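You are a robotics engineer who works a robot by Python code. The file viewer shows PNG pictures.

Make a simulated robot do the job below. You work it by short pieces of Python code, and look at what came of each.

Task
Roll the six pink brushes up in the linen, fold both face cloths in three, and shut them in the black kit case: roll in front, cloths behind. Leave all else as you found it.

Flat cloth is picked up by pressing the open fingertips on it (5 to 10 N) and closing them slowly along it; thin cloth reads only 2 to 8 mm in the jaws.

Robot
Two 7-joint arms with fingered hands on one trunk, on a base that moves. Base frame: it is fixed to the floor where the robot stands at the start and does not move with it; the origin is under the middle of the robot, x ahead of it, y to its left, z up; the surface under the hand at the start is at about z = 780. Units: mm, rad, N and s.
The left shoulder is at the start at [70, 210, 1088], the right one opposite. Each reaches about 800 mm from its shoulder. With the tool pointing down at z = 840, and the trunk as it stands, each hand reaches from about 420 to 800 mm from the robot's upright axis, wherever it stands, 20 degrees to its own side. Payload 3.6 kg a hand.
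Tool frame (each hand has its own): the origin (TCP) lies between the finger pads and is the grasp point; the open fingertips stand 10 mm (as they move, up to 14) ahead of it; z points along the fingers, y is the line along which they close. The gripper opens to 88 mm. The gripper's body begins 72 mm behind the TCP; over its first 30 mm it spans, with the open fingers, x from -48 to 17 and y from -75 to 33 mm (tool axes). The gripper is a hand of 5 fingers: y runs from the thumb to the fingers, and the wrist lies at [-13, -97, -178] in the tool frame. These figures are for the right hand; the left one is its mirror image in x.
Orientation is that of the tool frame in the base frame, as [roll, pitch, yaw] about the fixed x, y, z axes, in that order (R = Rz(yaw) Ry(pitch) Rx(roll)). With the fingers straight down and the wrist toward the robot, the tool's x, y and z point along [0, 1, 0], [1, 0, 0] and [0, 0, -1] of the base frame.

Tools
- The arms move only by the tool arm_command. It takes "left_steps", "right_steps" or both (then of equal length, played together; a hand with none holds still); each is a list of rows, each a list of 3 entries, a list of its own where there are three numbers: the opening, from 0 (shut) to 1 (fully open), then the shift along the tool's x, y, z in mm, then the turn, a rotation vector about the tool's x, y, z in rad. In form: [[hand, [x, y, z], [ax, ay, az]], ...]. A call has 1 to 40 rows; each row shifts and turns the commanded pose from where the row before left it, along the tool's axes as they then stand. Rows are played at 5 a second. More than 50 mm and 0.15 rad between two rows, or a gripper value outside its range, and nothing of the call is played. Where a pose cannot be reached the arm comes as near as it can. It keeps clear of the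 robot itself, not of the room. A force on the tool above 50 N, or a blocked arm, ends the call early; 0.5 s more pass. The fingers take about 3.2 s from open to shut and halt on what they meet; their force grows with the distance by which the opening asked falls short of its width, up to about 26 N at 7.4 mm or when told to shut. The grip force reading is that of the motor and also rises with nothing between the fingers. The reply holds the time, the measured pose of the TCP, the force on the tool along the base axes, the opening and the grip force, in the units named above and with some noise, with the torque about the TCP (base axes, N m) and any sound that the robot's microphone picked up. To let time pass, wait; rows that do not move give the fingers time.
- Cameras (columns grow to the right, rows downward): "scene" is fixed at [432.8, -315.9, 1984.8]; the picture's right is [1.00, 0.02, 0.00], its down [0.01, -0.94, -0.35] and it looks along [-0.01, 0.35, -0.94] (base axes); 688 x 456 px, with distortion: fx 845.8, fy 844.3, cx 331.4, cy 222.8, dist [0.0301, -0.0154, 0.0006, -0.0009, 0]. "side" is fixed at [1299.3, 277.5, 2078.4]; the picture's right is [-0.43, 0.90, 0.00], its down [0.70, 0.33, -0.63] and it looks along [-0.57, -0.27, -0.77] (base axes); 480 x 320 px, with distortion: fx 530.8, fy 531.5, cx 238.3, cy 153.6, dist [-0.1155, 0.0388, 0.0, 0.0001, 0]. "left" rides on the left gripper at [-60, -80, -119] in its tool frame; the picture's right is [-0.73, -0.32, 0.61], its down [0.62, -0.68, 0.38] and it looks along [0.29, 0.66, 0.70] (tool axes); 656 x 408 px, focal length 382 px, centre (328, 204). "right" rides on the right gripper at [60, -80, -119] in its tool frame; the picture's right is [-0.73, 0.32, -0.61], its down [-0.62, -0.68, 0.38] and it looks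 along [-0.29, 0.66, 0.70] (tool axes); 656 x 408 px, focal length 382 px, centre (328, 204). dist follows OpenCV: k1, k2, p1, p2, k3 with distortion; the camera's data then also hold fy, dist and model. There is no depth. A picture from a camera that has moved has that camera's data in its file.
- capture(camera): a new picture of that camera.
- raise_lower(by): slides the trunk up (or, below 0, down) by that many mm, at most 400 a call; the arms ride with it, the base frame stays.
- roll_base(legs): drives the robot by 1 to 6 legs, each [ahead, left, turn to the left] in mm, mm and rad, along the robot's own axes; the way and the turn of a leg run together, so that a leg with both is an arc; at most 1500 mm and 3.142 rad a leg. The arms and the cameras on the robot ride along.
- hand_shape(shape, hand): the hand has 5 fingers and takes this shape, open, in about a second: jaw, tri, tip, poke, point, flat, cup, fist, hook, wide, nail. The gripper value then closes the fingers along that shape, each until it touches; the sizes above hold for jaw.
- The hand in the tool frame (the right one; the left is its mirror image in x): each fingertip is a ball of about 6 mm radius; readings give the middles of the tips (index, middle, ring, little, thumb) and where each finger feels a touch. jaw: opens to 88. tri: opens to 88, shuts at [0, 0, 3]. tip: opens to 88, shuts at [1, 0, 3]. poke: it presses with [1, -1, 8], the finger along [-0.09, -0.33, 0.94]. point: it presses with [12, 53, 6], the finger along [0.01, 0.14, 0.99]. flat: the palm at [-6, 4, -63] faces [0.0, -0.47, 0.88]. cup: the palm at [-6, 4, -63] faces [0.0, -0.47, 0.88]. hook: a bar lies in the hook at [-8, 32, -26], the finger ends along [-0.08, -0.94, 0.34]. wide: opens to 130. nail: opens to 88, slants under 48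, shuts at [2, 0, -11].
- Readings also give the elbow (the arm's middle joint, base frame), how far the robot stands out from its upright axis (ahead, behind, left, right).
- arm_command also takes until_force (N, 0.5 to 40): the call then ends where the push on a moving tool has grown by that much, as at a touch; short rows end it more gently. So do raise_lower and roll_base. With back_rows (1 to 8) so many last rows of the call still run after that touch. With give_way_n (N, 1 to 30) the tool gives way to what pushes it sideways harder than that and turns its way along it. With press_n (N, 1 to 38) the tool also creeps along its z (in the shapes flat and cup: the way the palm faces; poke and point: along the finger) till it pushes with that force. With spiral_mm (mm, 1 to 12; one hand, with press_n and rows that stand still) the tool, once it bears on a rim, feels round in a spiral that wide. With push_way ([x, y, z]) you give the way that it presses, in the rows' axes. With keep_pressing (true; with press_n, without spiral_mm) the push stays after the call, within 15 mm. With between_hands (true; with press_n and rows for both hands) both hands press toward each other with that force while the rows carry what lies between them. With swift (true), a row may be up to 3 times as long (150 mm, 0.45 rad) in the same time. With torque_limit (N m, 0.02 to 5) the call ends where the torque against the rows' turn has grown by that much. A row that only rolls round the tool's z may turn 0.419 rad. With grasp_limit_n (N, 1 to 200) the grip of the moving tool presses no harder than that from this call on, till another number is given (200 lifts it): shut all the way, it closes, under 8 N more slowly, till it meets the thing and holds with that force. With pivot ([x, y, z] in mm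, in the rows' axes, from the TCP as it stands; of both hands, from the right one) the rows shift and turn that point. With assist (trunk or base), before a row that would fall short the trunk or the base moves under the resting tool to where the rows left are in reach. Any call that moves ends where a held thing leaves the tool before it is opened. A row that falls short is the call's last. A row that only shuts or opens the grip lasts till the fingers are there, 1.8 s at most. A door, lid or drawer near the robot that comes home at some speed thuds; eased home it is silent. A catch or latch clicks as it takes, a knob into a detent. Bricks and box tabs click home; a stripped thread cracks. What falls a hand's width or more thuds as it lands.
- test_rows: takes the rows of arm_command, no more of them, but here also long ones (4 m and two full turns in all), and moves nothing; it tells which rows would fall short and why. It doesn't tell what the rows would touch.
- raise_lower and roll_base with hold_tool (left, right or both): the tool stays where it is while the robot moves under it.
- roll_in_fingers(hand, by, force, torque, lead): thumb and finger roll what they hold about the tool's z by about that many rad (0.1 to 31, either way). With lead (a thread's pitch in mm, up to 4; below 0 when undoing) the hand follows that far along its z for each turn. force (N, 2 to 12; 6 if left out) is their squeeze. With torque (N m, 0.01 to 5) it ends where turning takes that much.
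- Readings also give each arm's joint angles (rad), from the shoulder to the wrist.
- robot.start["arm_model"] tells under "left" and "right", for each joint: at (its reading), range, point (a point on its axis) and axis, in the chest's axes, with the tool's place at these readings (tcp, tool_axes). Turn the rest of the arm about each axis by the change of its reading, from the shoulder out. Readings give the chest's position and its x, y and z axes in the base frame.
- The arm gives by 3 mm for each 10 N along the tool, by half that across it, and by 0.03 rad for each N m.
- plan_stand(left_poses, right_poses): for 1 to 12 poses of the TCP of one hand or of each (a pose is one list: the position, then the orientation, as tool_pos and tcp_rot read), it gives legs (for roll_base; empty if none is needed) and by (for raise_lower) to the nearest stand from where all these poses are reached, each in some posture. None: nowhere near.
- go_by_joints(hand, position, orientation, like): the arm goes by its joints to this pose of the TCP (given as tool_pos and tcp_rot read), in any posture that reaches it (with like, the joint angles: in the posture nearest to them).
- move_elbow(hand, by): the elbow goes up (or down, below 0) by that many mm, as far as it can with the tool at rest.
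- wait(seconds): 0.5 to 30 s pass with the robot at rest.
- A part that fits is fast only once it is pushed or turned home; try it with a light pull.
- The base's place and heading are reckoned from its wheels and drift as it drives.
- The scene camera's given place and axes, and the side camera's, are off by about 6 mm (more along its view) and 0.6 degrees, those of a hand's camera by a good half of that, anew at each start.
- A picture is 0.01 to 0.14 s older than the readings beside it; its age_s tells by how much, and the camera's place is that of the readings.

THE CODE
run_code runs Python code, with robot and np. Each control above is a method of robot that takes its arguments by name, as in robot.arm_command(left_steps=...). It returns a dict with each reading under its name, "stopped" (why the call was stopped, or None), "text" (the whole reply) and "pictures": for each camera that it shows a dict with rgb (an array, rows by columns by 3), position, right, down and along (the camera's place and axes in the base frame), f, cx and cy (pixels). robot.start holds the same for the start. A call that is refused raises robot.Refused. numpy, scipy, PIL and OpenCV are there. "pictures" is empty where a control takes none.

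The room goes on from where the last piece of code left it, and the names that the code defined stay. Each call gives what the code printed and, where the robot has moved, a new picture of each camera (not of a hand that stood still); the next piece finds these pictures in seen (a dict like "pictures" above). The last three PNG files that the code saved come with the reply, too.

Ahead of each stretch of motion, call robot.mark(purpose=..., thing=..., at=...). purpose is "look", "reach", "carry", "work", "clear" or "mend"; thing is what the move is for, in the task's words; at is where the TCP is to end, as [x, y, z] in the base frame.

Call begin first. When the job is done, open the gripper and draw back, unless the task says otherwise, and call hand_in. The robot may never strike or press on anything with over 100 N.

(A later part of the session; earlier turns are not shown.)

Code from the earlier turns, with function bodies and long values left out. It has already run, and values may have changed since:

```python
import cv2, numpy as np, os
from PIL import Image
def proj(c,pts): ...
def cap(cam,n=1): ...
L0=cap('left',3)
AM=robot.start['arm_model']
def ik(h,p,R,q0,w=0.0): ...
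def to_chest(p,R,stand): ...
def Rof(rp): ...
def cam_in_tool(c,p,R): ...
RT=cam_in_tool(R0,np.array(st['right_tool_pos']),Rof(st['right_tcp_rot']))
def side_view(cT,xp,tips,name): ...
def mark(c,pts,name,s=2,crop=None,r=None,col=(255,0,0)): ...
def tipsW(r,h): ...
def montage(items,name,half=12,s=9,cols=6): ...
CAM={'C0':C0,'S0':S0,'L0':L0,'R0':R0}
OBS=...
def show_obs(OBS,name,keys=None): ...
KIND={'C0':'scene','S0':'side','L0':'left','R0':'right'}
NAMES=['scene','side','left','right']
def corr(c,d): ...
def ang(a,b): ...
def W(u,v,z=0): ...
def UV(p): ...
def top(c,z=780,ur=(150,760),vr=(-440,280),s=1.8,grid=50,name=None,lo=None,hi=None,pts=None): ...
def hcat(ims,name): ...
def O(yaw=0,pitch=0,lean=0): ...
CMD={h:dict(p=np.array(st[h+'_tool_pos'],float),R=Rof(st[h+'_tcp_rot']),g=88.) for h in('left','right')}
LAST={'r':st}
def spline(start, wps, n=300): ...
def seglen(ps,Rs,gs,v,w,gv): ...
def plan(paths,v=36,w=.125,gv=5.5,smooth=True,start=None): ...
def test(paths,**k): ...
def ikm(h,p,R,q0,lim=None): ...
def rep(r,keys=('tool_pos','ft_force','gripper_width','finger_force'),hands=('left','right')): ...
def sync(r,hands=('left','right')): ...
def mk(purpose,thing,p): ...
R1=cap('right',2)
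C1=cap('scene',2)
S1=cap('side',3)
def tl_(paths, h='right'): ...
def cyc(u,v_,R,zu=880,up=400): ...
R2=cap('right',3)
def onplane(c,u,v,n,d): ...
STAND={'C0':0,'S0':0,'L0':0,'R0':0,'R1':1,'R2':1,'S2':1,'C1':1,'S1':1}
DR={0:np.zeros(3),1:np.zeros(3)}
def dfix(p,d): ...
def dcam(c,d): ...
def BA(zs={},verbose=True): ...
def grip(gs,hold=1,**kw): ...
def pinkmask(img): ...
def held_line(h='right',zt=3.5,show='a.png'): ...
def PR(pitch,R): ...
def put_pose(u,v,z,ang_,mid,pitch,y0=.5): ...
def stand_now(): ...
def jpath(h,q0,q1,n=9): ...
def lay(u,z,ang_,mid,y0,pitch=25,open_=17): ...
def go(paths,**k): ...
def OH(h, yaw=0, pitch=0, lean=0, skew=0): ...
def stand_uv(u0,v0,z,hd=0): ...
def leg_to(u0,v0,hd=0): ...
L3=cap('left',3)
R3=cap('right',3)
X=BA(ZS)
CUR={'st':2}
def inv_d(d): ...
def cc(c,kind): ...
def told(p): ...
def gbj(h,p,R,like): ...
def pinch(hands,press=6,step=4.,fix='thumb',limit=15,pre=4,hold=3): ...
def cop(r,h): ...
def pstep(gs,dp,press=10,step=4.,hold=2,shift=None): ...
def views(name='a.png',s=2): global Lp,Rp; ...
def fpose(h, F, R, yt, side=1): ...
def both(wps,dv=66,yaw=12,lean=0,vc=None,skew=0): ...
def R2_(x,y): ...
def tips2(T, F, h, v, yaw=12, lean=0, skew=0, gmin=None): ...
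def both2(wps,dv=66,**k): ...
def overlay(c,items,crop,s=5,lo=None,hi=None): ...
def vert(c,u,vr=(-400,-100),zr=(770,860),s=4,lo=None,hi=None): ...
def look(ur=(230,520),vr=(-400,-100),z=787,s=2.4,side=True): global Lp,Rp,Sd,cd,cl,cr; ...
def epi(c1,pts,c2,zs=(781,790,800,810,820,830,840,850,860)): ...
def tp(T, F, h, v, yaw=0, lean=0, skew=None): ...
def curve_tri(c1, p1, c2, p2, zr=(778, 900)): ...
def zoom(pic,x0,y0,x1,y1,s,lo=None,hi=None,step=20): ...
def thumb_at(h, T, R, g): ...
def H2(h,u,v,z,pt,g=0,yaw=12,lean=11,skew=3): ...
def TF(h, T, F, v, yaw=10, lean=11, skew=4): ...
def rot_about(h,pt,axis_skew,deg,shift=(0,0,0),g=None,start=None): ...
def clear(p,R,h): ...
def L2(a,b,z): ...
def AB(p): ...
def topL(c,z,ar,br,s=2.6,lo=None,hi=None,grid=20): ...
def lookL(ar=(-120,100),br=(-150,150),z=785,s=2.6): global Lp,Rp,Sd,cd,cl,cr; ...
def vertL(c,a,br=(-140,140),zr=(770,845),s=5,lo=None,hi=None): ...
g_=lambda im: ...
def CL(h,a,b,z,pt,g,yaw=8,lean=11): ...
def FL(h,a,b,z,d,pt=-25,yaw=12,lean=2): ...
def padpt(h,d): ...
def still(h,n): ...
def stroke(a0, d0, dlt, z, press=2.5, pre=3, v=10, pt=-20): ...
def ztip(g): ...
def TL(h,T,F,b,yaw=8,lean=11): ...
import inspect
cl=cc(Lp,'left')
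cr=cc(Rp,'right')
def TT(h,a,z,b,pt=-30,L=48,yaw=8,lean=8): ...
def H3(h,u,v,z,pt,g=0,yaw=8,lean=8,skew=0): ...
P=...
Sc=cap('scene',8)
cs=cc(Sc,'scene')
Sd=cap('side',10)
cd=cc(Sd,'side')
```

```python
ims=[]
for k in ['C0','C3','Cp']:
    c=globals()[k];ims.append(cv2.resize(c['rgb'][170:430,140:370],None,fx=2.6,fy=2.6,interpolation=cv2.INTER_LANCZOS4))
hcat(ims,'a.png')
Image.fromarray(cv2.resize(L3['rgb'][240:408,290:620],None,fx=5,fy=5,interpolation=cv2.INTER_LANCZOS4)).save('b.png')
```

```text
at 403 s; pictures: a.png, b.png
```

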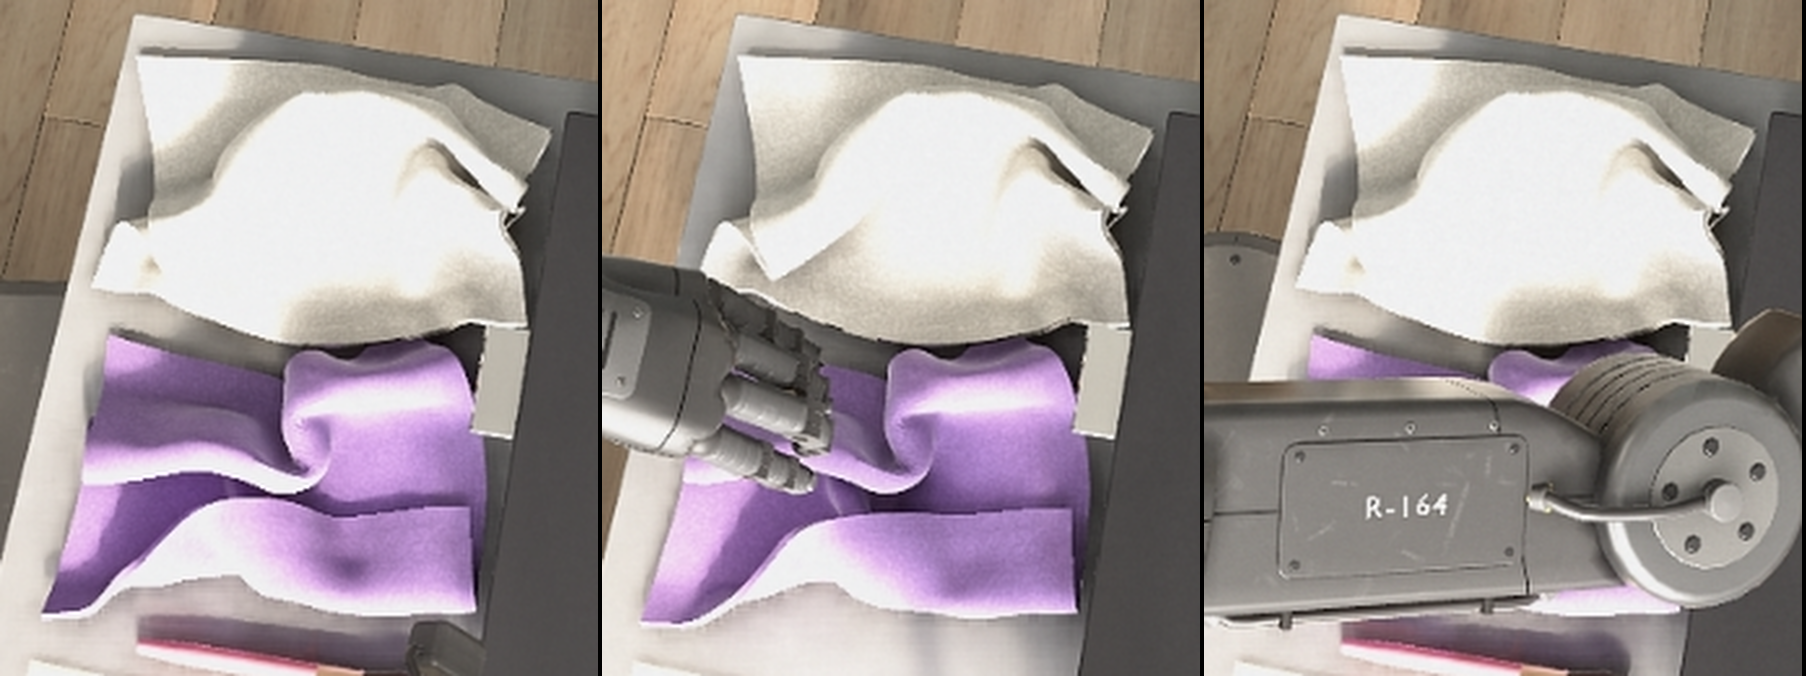

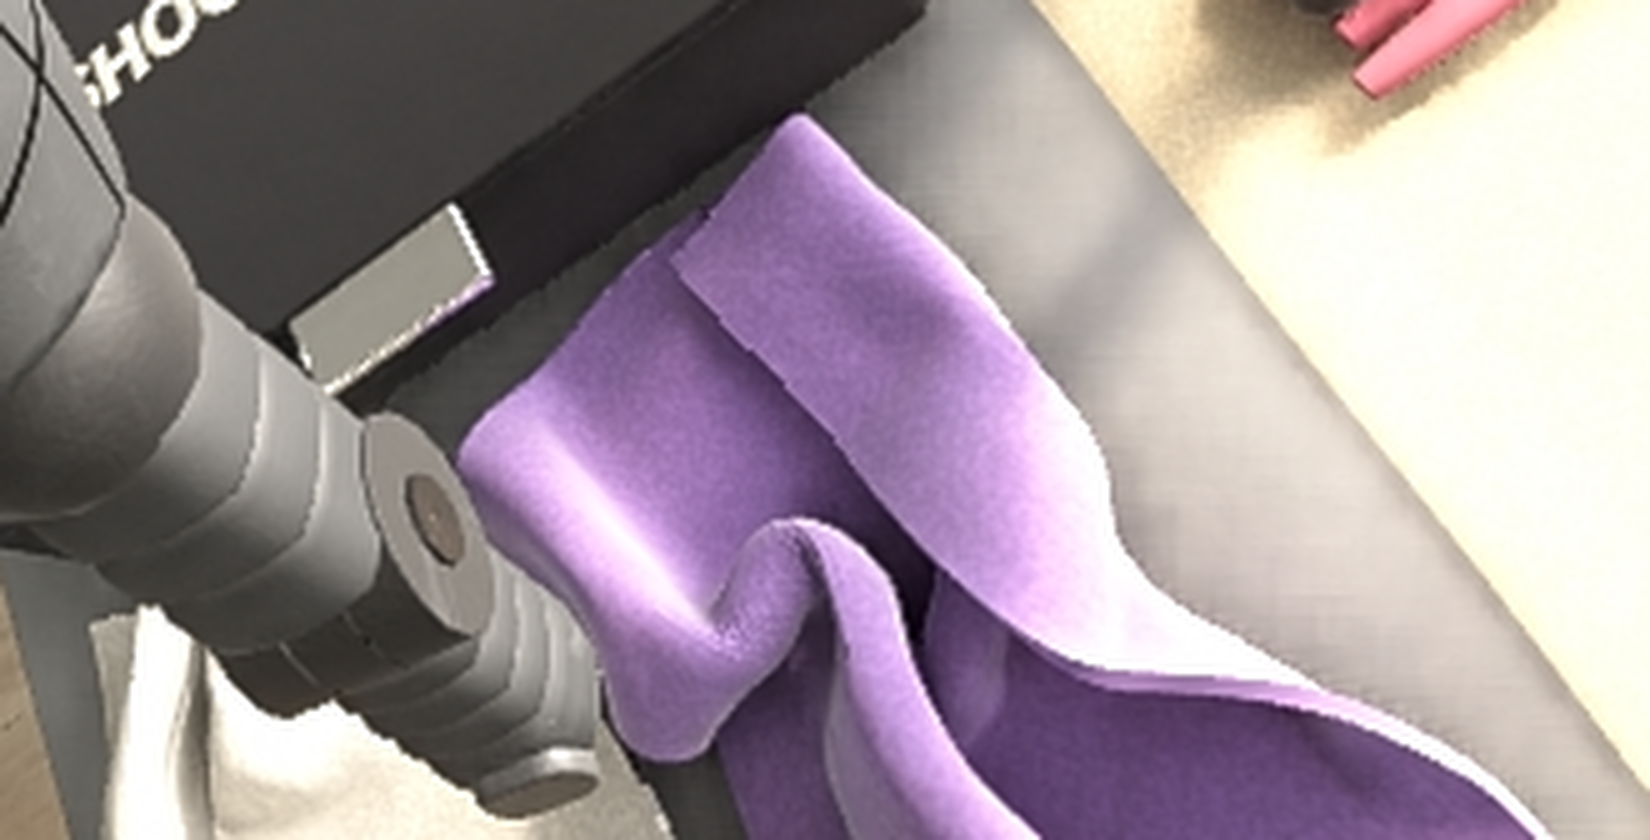

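```python
qL=np.array(LAST['r']['left_joint angles']);qR=np.array(LAST['r']['right_joint angles']);print(qL,qR,LAST['r']['chest position'])
print(np.array(AM['right']['range']).T)
def margins(poses,stand,verbose=False):
    out=[]
    for h,ps in poses.items():
        q=(qL if h=='left' else qR).copy()
        for w in ps:
            u,v,z,pt,yaw,lean=w
            q2,e,m=ikm(h,*to_chest(W(u,v,z),OH(h,yaw,pt,lean),stand),q)
            if e<2: q=q2
            out.append(m if e<2 else -e/100)
            if verbose: print(h,w,round(e,1),round(m,2),q2.round(2))
    return np.array(out)
def seq(v0,v1,yaw=8,lean=3): return [(225,v0,792,-30,yaw,lean+5),(170,v0,790,-45,yaw,lean+5),(160,v1,1030,-20,yaw,lean),(300,v1,870,-5,yaw,lean),(240,v1,800,5,yaw,lean),(168,v1,790,-45,yaw,lean),(240,v1,870,-15,yaw,lean),(310,v1,800,10,yaw,lean)]
poses={'left':seq(38,-50)+seq(212,205),'right':seq(-85,-240)+seq(103,15)}
for u0 in(-260,-300,-350):
    for zc in(1160,1211,1280):
        m=margins(poses,stand_uv(u0,-10,zc));print(u0,zc,m.min().round(2),(m<0.05).sum(),np.argsort(m)[:5],np.sort(m)[:5].round(2))
```

```text
[ 0.98  0.21 -1.03  1.01  0.57 -0.9   0.63] [ 1.11  0.32 -1.33  1.06  0.71 -0.81  0.83] [-191.2, -233.3, 1210.7]
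[[-1.15 -0.4  -2.57  0.03 -2.86 -1.41 -3.  ]
 [ 2.97  2.57  2.57  2.51  2.86  1.41  3.  ]]
-260 1160 -0.22 12 [26  2 15 10 18] [-0.22 -0.21 -0.14 -0.12 -0.1 ]
-260 1211 -0.41 21 [30 27 25 26 15] [-0.41 -0.41 -0.4  -0.31 -0.26]
-260 1280 -0.01 2 [10 18  2 26  6] [-0.01  0.    0.08  0.09  0.36]
-300 1160 -0.32 9 [15 26  2 12 13] [-0.32 -0.21 -0.21 -0.09 -0.03]
-300 1211 -0.09 3 [26  2 10 18  6] [-0.09 -0.09  0.04  0.05  0.23]
-300 1280 0.08 0 [ 2 26  7 10 18] [0.08 0.08 0.11 0.12 0.13]
-350 1160 -0.18 2 [26  2  6 10  7] [-0.18 -0.18  0.17  0.21  0.22]
-350 1211 -0.11 4 [ 7 26 31  2 10] [-0.11 -0.07 -0.07 -0.07  0.23]
-350 1280 -0.35 4 [ 7 31 23 15  2] [-0.35 -0.31 -0.06 -0.05  0.09]
at 403 s; pictures: none, as the robot has not moved
```

```python
def seq(v0,v1,yaw=8,lean=3,pl=-35): return [(225,v0,792,-30,yaw,lean+5),(170,v0,790,-45,yaw,lean+5),(145,v1,1010,pl,yaw,lean),(300,v1,870,-10,yaw,lean),(240,v1,800,0,yaw,lean),(168,v1,790,-45,yaw,lean),(240,v1,870,-20,yaw,lean),(310,v1,800,0,yaw,lean)]
for pl in(-10,-35):
  poses={'left':seq(38,-50,pl=pl)+seq(212,205,pl=pl),'right':seq(-85,-240,pl=pl)+seq(103,15,pl=pl)}
  for u0 in(-310,-340,-370):
    for zc in(1211,1250,1290):
        m=margins(poses,stand_uv(u0,-10,zc));print(pl,u0,zc,m.min().round(2),(m<0.05).sum(),np.argsort(m)[:5],np.sort(m)[:5].round(2))
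```

```text
-10 -310 1211 -0.32 7 [15 12 26  2 11] [-0.32 -0.23 -0.2  -0.19 -0.14]
-10 -310 1250 -0.11 2 [26  2 10 18 25] [-0.11 -0.1   0.15  0.16  0.39]
-10 -310 1290 -0.01 2 [26  2 10 18  7] [-0.01 -0.01  0.2   0.21  0.25]
-10 -340 1211 -0.38 7 [15 12 26 11  2] [-0.38 -0.27 -0.19 -0.19 -0.18]
-10 -340 1250 -0.1 2 [26  2  7 10 18] [-0.1  -0.1   0.17  0.26  0.27]
-10 -340 1290 -0.17 4 [ 7 31 26  2 24] [-0.17 -0.12 -0.01 -0.01  0.25]
-10 -370 1211 -0.07 2 [ 7 31 10 18  6] [-0.07 -0.03  0.34  0.35  0.37]
-10 -370 1250 -0.21 2 [ 7 31 24 26 25] [-0.21 -0.17  0.29  0.3   0.33]
-10 -370 1290 -0.39 4 [ 7 31 23 15 24] [-0.39 -0.34 -0.07 -0.06  0.09]
-35 -310 1211 -0.0 2 [10 18  2 26  6] [-0.    0.01  0.21  0.21  0.31]
-35 -310 1250 0.07 0 [10 18  2 26 25] [0.07 0.08 0.29 0.31 0.39]
-35 -310 1290 0.16 0 [10 18  7 25 31] [0.16 0.17 0.25 0.32 0.33]
-35 -340 1211 0.1 0 [10 18  2 26  6] [0.1  0.11 0.21 0.22 0.34]
-35 -340 1250 0.16 0 [10  7 18 31  2] [0.16 0.17 0.17 0.29 0.29]
-35 -340 1290 -0.17 2 [ 7 31 10 24 18] [-0.17 -0.12  0.25  0.25  0.26]
-35 -370 1211 -0.07 2 [ 7 31 10 18  2] [-0.07 -0.03  0.2   0.21  0.22]
-35 -370 1250 -0.21 2 [ 7 31 10 18 24] [-0.21 -0.17  0.26  0.27  0.29]
-35 -370 1290 -0.39 4 [ 7 31 23 15 24] [-0.39 -0.34 -0.07 -0.06  0.09]
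at 403 s; pictures: none, as the robot has not moved
```

```python
im=top(cd,0,(-1100,400),(-900,900),.55,100)
im2=top(cs,0,(-1100,400),(-900,900),.55,100)
hcat([im,im2],'a.png')
```

```text
at 403 s; pictures: a.png
```

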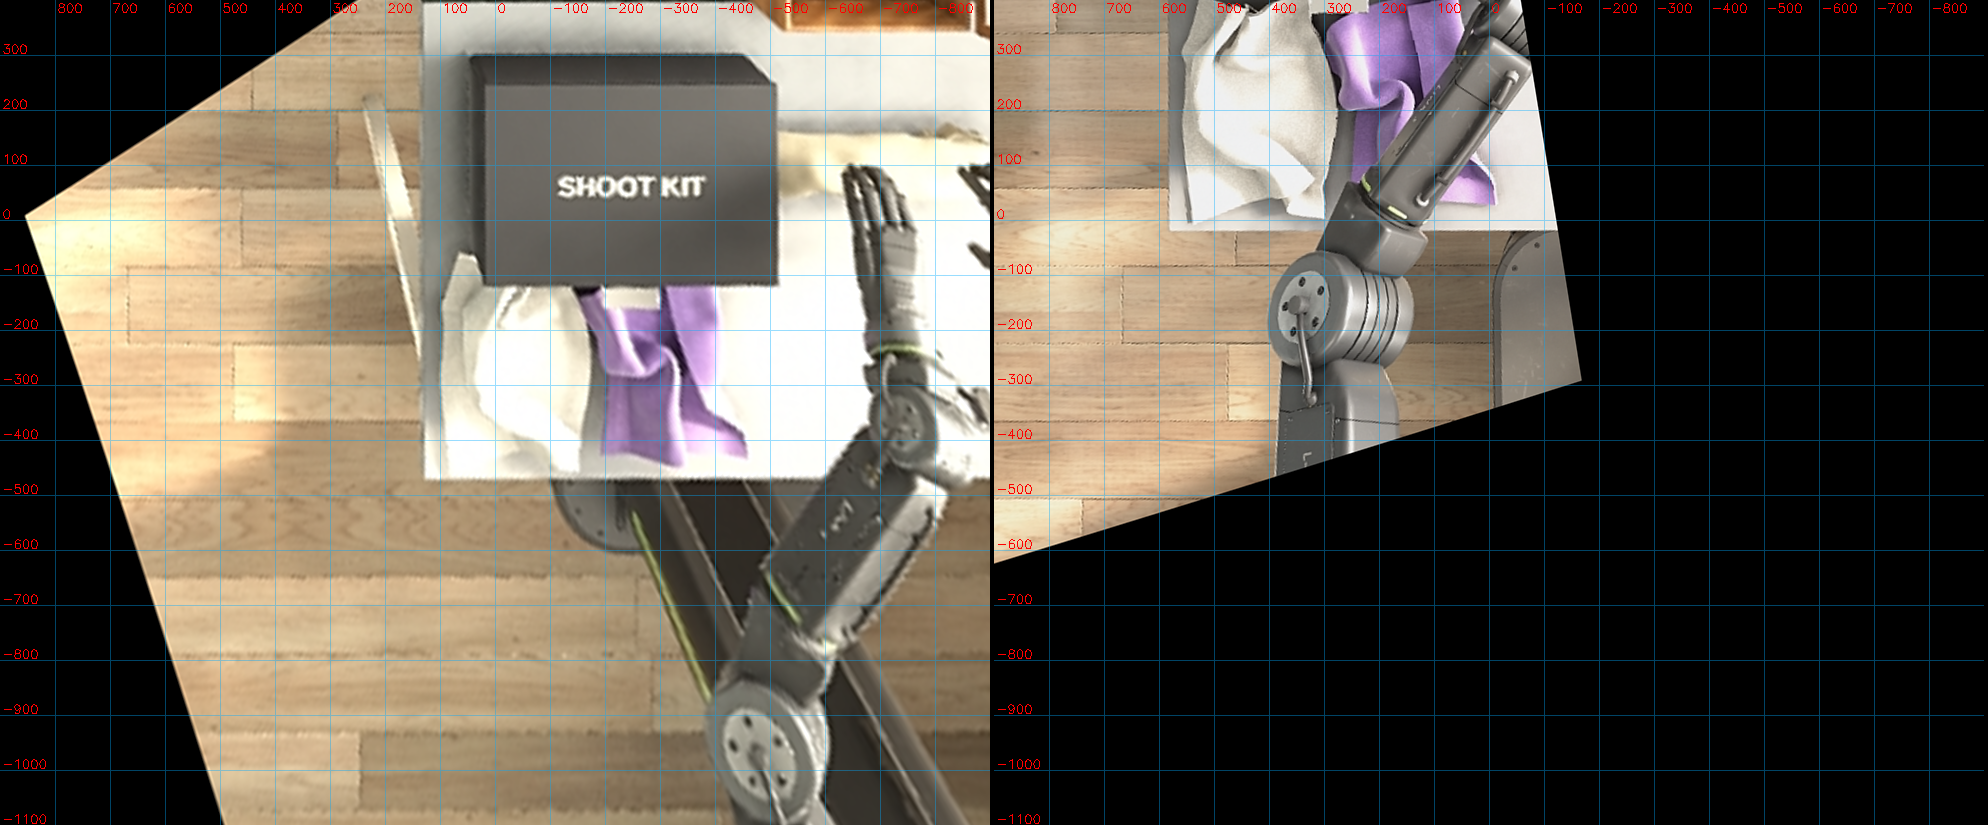

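```python
mk('reach','face cloths',W(367,-62,901))
r=robot.raise_lower(by=40);rep(r);print(r['chest position'])
lg=leg_to(-320,-10);print(lg)
r=robot.roll_base(legs=[lg]);rep(r);sync(r)
print(UV(list(r['robot x, y, heading'][:2])+[0]),r['robot x, y, heading'],r['chest position'])
Lp=cap('left',2);Rp=cap('right',2);Sc=cap('scene',5);Sd=cap('side',5)
L4,R4,C4,S4,r4=Lp,Rp,Sc,Sd,r
hcat([cv2.resize(Lp['rgb'],None,fx=1.4,fy=1.4,interpolation=cv2.INTER_CUBIC),cv2.resize(Rp['rgb'],None,fx=1.4,fy=1.4,interpolation=cv2.INTER_CUBIC)],'a.png')
print({k:(UV(X[k]).round(1),list(OBS[k].keys())) for k in X})
```

```text
t 404.2 stopped: None
  left uvz [ 524.37 -200.71  900.8 ] ypl [-8.1  -4.03 -5.4 ] F [ 0.06  0.31 -0.2 ] w 74.3 grip 0.1 {}
  right uvz [ 525.33 -312.64  900.6 ] ypl [ 7.78 -4.02  5.92] F [-0.24 -1.15 -0.4 ] w 76.1 grip 0.1 {}
[-190.7, -233.4, 1250.5]
[-155.91891200925292, 251.24916268695134, -0.013862327915529354]
t 407.0 stopped: None
  left uvz [372.46  44.63 901.5 ] ypl [-8.67 -4.03 -5.4 ] F [-0.1  -0.01 -0.1 ] w 74.3 grip 0.1 {}
  right uvz [371.74 -67.54 900.9 ] ypl [ 7.18 -3.91  5.69] F [-0.43 -1.18 -0.7 ] w 76.1 grip 0.0 {}
[-315.89   -5.66    0.  ] [-313.4, 40.0, -0.135] [-305.4, 37.6, 1250.5]
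{'lidNL': (array([444.3, 199.6, 859.4]), ['C0', 'S0', 'L0']), 'lidFL': (array([657.6, 199.1, 858.4]), ['C0', 'S0', 'L0', 'R1']), 'lidNR': (array([ 444.4, -113.3,  856.6]), ['C0', 'S0', 'L3']), 'lidFR': (array([ 657. , -113. ,  855.8]), ['R0', 'S0', 'L3']), 'tNL': (array([175.5, 252.8, 780.3]), ['C0', 'S0']), 'tFL': (array([714.2, 251. , 779.3]), ['C0', 'S0', 'L0', 'R1']), 'oNL': (array([739.3, 231.7, 779.6]), ['C0', 'S0', 'L0', 'R1']), 'oNR': (array([735.5, -40.1, 779.7]), ['C0', 'S0', 'R0']), 'wFL': (array([434.9, 214.1, 789.4]), ['C0', 'L0', 'S0']), 'b1': (array([666.9, 218.3, 787.1]), ['L0', 'S0']), 'b2': (array([686.8,  -6.8, 792. ]), ['C0', 'S0']), 'b4': (array([ 518.3, -217.6,  787.1]), ['R0', 'S0', 'R2']), 'b6': (array([ 258.7, -112.9,  785. ]), ['C0', 'S0']), 'b3': (array([ 556.6, -140.9,  786.8]), ['R0', 'R2']), 'b4t': (array([ 664.9, -181.7,  784. ]), ['R0', 'R2']), 'b4f': (array([ 614.7, -194.4,  785.9]), ['R0', 'R2']), 'linFL': (array([ 505.5, -131.9,  782. ]), ['R0', 'R2', 'L3', 'R3']), 'box': (array([ 726.5, -105.4,  780.1]), ['R0', 'R2']), 'boxR': (array([ 726.1, -298.2,  780. ]), ['R0', 'R3', 'L3']), 'boxT': (array([ 726.5, -105.5,  888.6]), ['R0', 'L3', 'S0'])}
at 407 s; pictures: scene, right, left, side, a.png
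```

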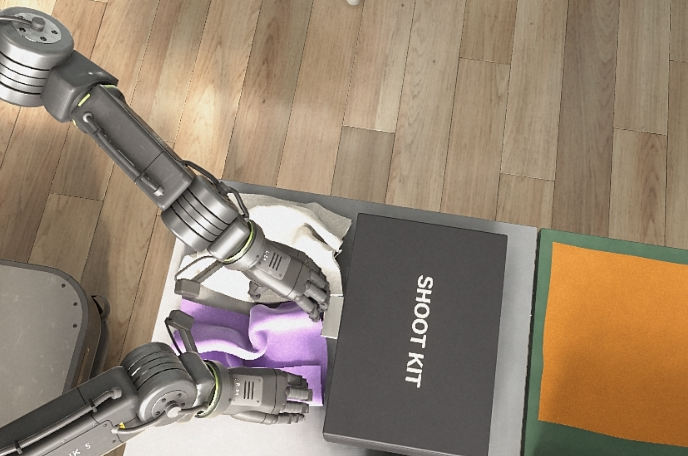

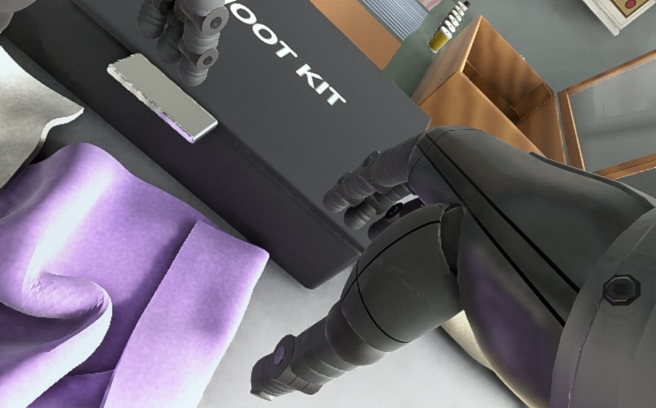

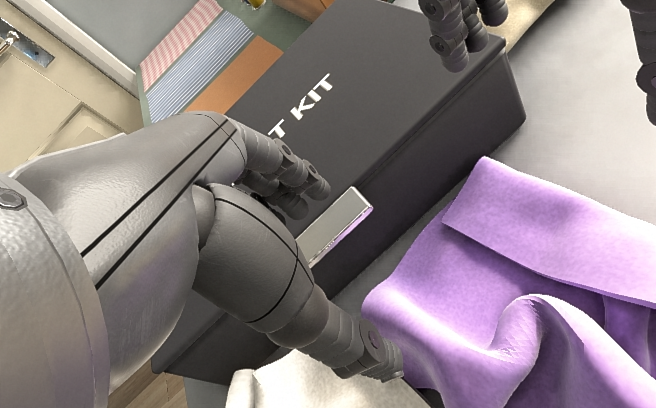

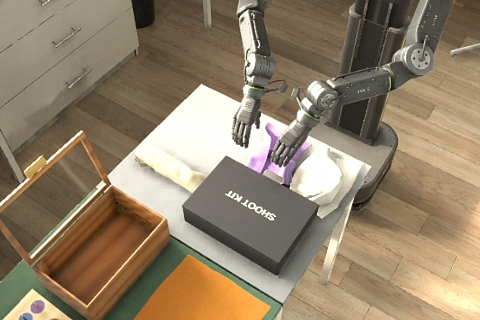

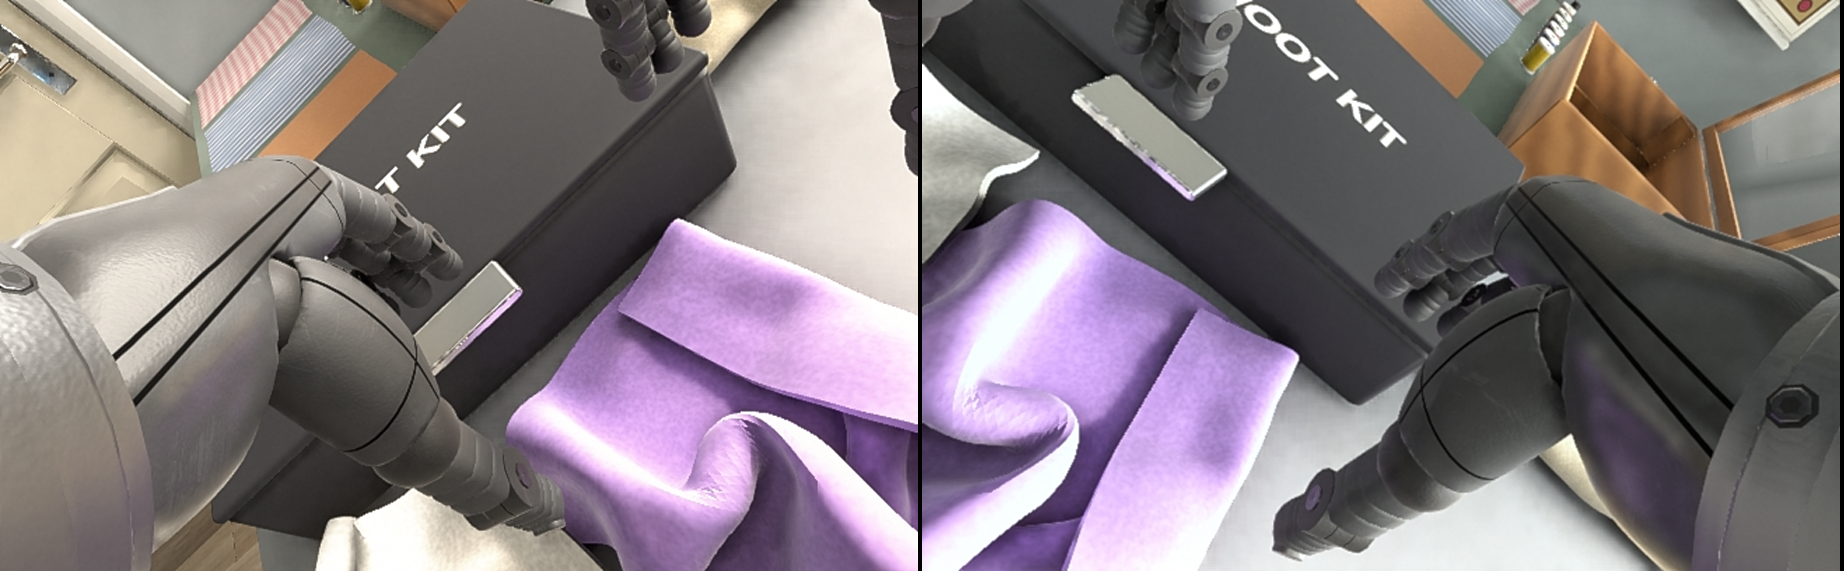

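```python
hcat([zoom(L4,280,130,520,290,4),zoom(R4,60,40,300,300,3.4)],'a.png')
hcat([zoom(C4,270,280,370,440,6),zoom(S4,200,110,320,210,7)],'b.png')
for h in('left','right'):
    T=tipsW(r4,h)
    print(h,[UV(x).round(1) for x in T],proj(cc(C4,'scene'),T).round(1),proj(cc(S4,'side'),T).round(1))
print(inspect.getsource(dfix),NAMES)
```

```text
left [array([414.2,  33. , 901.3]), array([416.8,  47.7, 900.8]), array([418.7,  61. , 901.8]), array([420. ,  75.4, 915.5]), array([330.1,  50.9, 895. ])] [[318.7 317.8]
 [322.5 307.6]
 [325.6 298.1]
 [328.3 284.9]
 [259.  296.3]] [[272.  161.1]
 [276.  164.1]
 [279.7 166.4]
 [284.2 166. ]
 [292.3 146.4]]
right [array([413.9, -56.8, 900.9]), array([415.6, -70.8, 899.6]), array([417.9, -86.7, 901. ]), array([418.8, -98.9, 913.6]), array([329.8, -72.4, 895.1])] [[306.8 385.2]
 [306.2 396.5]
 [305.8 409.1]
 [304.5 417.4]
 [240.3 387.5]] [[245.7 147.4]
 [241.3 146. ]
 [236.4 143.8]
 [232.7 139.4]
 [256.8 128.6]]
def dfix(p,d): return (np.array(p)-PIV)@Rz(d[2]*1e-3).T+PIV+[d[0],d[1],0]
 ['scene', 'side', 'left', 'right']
at 407 s; pictures: a.png, b.png
```

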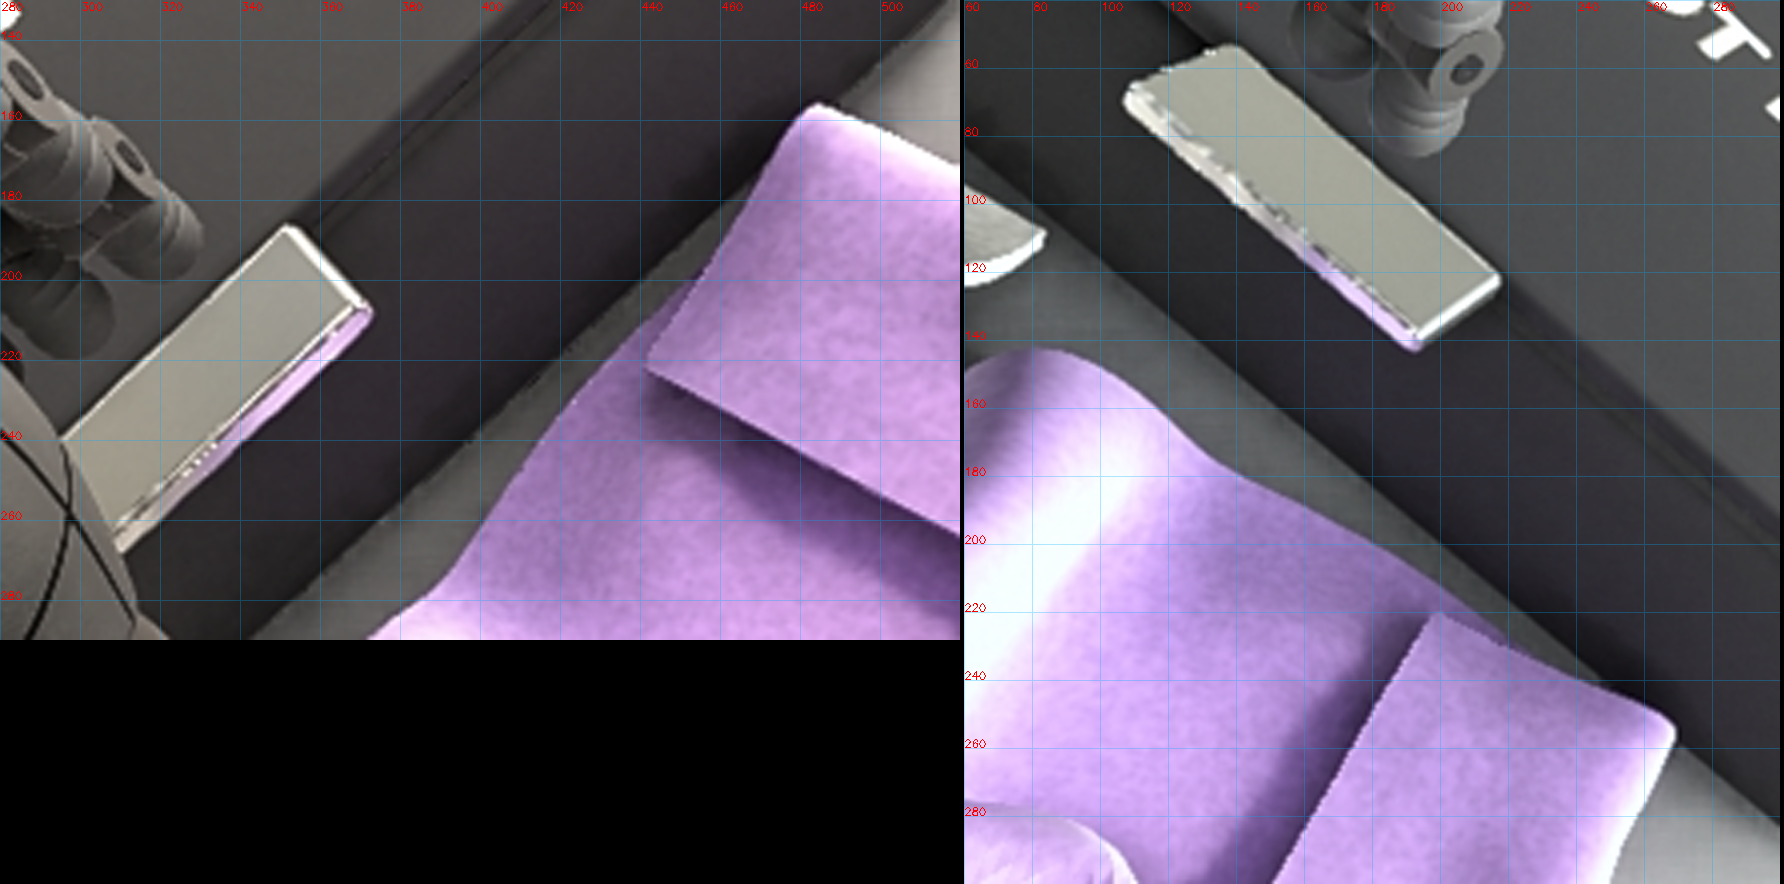

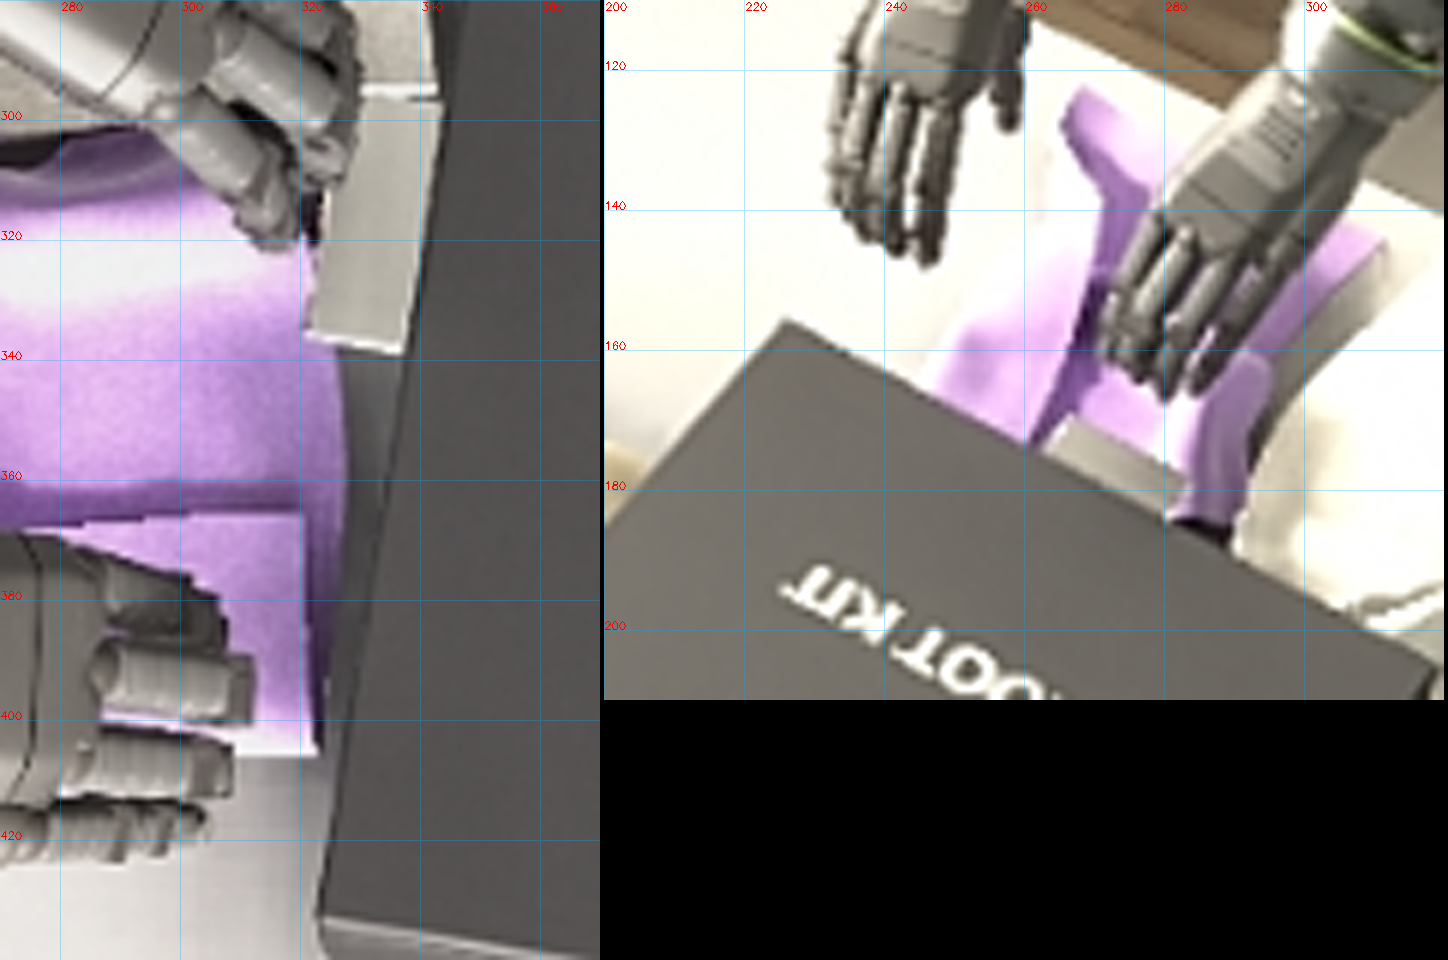

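```python
for k,c,kind in(('L4',L4,'left'),('R4',R4,'right'),('C4',C4,'scene'),('S4',S4,'side')): CAM[k]=c;KIND[k]=kind;STAND[k]=3
DR[3]=DR[2].copy()
OBS['tabNR']={'L4':(371,206.5),'R4':(192.5,139),'C4':(321.3,336.3),'S4':(266.5,169.3)}
OBS['tabFR']={'L4':(352,186.5),'R4':(217,121.5),'C4':(337,338.7)}
OBS['tabFL']={'R4':(139,53),'C4':(343.3,297.3)}
OBS['tabNL']={'R4':(107.5,67),'S4':(283.7,178.3)}
OBS['pflap']={'L4':(441.5,222),'R4':(199,220),'C4':(320.3,365.5)}
OBS['pfold']={'L4':(484,157),'R4':(268,255),'C4':(322.7,405.3)}
OBS['wFR']={'R4':(84,109),'C4':(342.3,295.5)}
OBS['lidNR']['L4']=(504.5,41)
ZS=globals().get('ZS',{})
X=BA(ZS);CUR['st']=3
for k in('tabNR','tabFR','tabFL','tabNL','pflap','pfold','wFR','lidNR','lidNL','lidFL','lidFR','tNL'): print(k,UV(X[k]).round(1),'told',UV(told(X[k])).round(1))
```

```text
rms 0.5253880794000065 max 2.122264761422034
scene [-1.79 -1.06 -2.21 -5.23 -4.22 -2.65]
side [ 0.48 -0.81 -1.13  4.11 -0.42  4.31]
left [-0.17  5.31 -6.05 -1.65 -8.12 -7.92]
right [ 1.63 -0.73 -4.72 -0.8   1.28  0.53]
{0: array([0., 0., 0.]), 1: array([-0.76,  0.13, -1.05]), 2: array([-0.99, -5.57, -6.15]), 3: array([-5.41, -6.1 , -4.24])}
tabNR [419.4  13.9 856.2] told [423.6  20.8 856.2]
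tabFR [441.5  13.9 857.3] told [445.7  20.9 857.3]
tabFL [441.3  72.4 856.9] told [445.3  79.4 856.9]
tabNL [418.1  71.6 856.2] told [422.1  78.5 856.2]
pflap [422.3 -13.4 792.4] told [426.6  -6.6 792.4]
pfold [435.  -67.1 795.8] told [439.6 -60.2 795.8]
wFR [437.3  96.1 784.4] told [441.2 103.1 784.4]
lidNR [ 444.5 -113.1  855.7] told [ 449.2 -106.2  855.7]
lidNL [444.1 199.8 858.7] told [447.5 206.8 858.7]
lidFL [657.6 199.2 858.2] told [661.  207.1 858.2]
lidFR [ 657.3 -112.9  855.7] told [ 662.1 -105.   855.7]
tNL [175.6 252.7 780.1] told [178.8 258.5 780.1]
at 407 s; pictures: none, as the robot has not moved
```

```python
LF=dict(o=np.array([0.,0.]),sk=0.)
def lookT(ur,vr,z=785,s=2.6,third='scene'):
    global Lp,Rp,Sd,Sc,cl,cr,cd,cs
    Lp=cap('left',2);Rp=cap('right',2);cl=cc(Lp,'left');cr=cc(Rp,'right');Sd=cap('side',5);cd=cc(Sd,'side');Sc=cap('scene',3);cs=cc(Sc,'scene')
    hcat([cv2.resize(Lp['rgb'],None,fx=1.4,fy=1.4,interpolation=cv2.INTER_CUBIC),cv2.resize(Rp['rgb'],None,fx=1.4,fy=1.4,interpolation=cv2.INTER_CUBIC)],'a.png')
    hcat([top(cl,z,ur,vr,s,20),top(cr,z,ur,vr,s,20)],'b.png')
    hcat([top(cs,z,ur,vr,s,20),top(cd,z,ur,vr,s,20)],'c.png')
    r=LAST['r']
    for h in('left','right'): print(h,[list(AB(x)) for x in tipsW(r,h)[[0,1,2,4]]])
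P={'left':[H3('left',280,44,892,-14,58,8,5),H3('left',200,42,862,-24,44,8,5)],'right':[H3('right',280,-74,892,-14,58,8,5),H3('right',200,-82,862,-24,44,8,5)]}
mk('reach','purple face cloth',W(215,-82,795))
r=go(P,v=26,w=.1,gv=6,hold=1)
lookT((150,380),(-160,130))
```

```text
rows 8 t 409.2 stopped: None
  left uvz [199.48  42.34 862.4 ] ypl [ -8.79 -23.58  -1.5 ] F [0.22 0.54 0.5 ] w 44.2 grip 0.1 {}
  right uvz [199.25 -81.49 862.7 ] ypl [  8.8  -23.92   1.63] F [-0.08 -2.23 -0.6 ] w 42.8 grip 0.1 {}
left [[224.9, 32.8, 870.3], [227.3, 47.5, 870.6], [228.7, 61.2, 872.9], [174.7, 46.0, 848.4]]
right [[224.5, -72.6, 871.0], [227.3, -85.5, 870.3], [229.2, -100.0, 872.0], [174.8, -85.8, 848.5]]
at 409 s; pictures: scene, right, left, side, a.png, b.png, c.png
```

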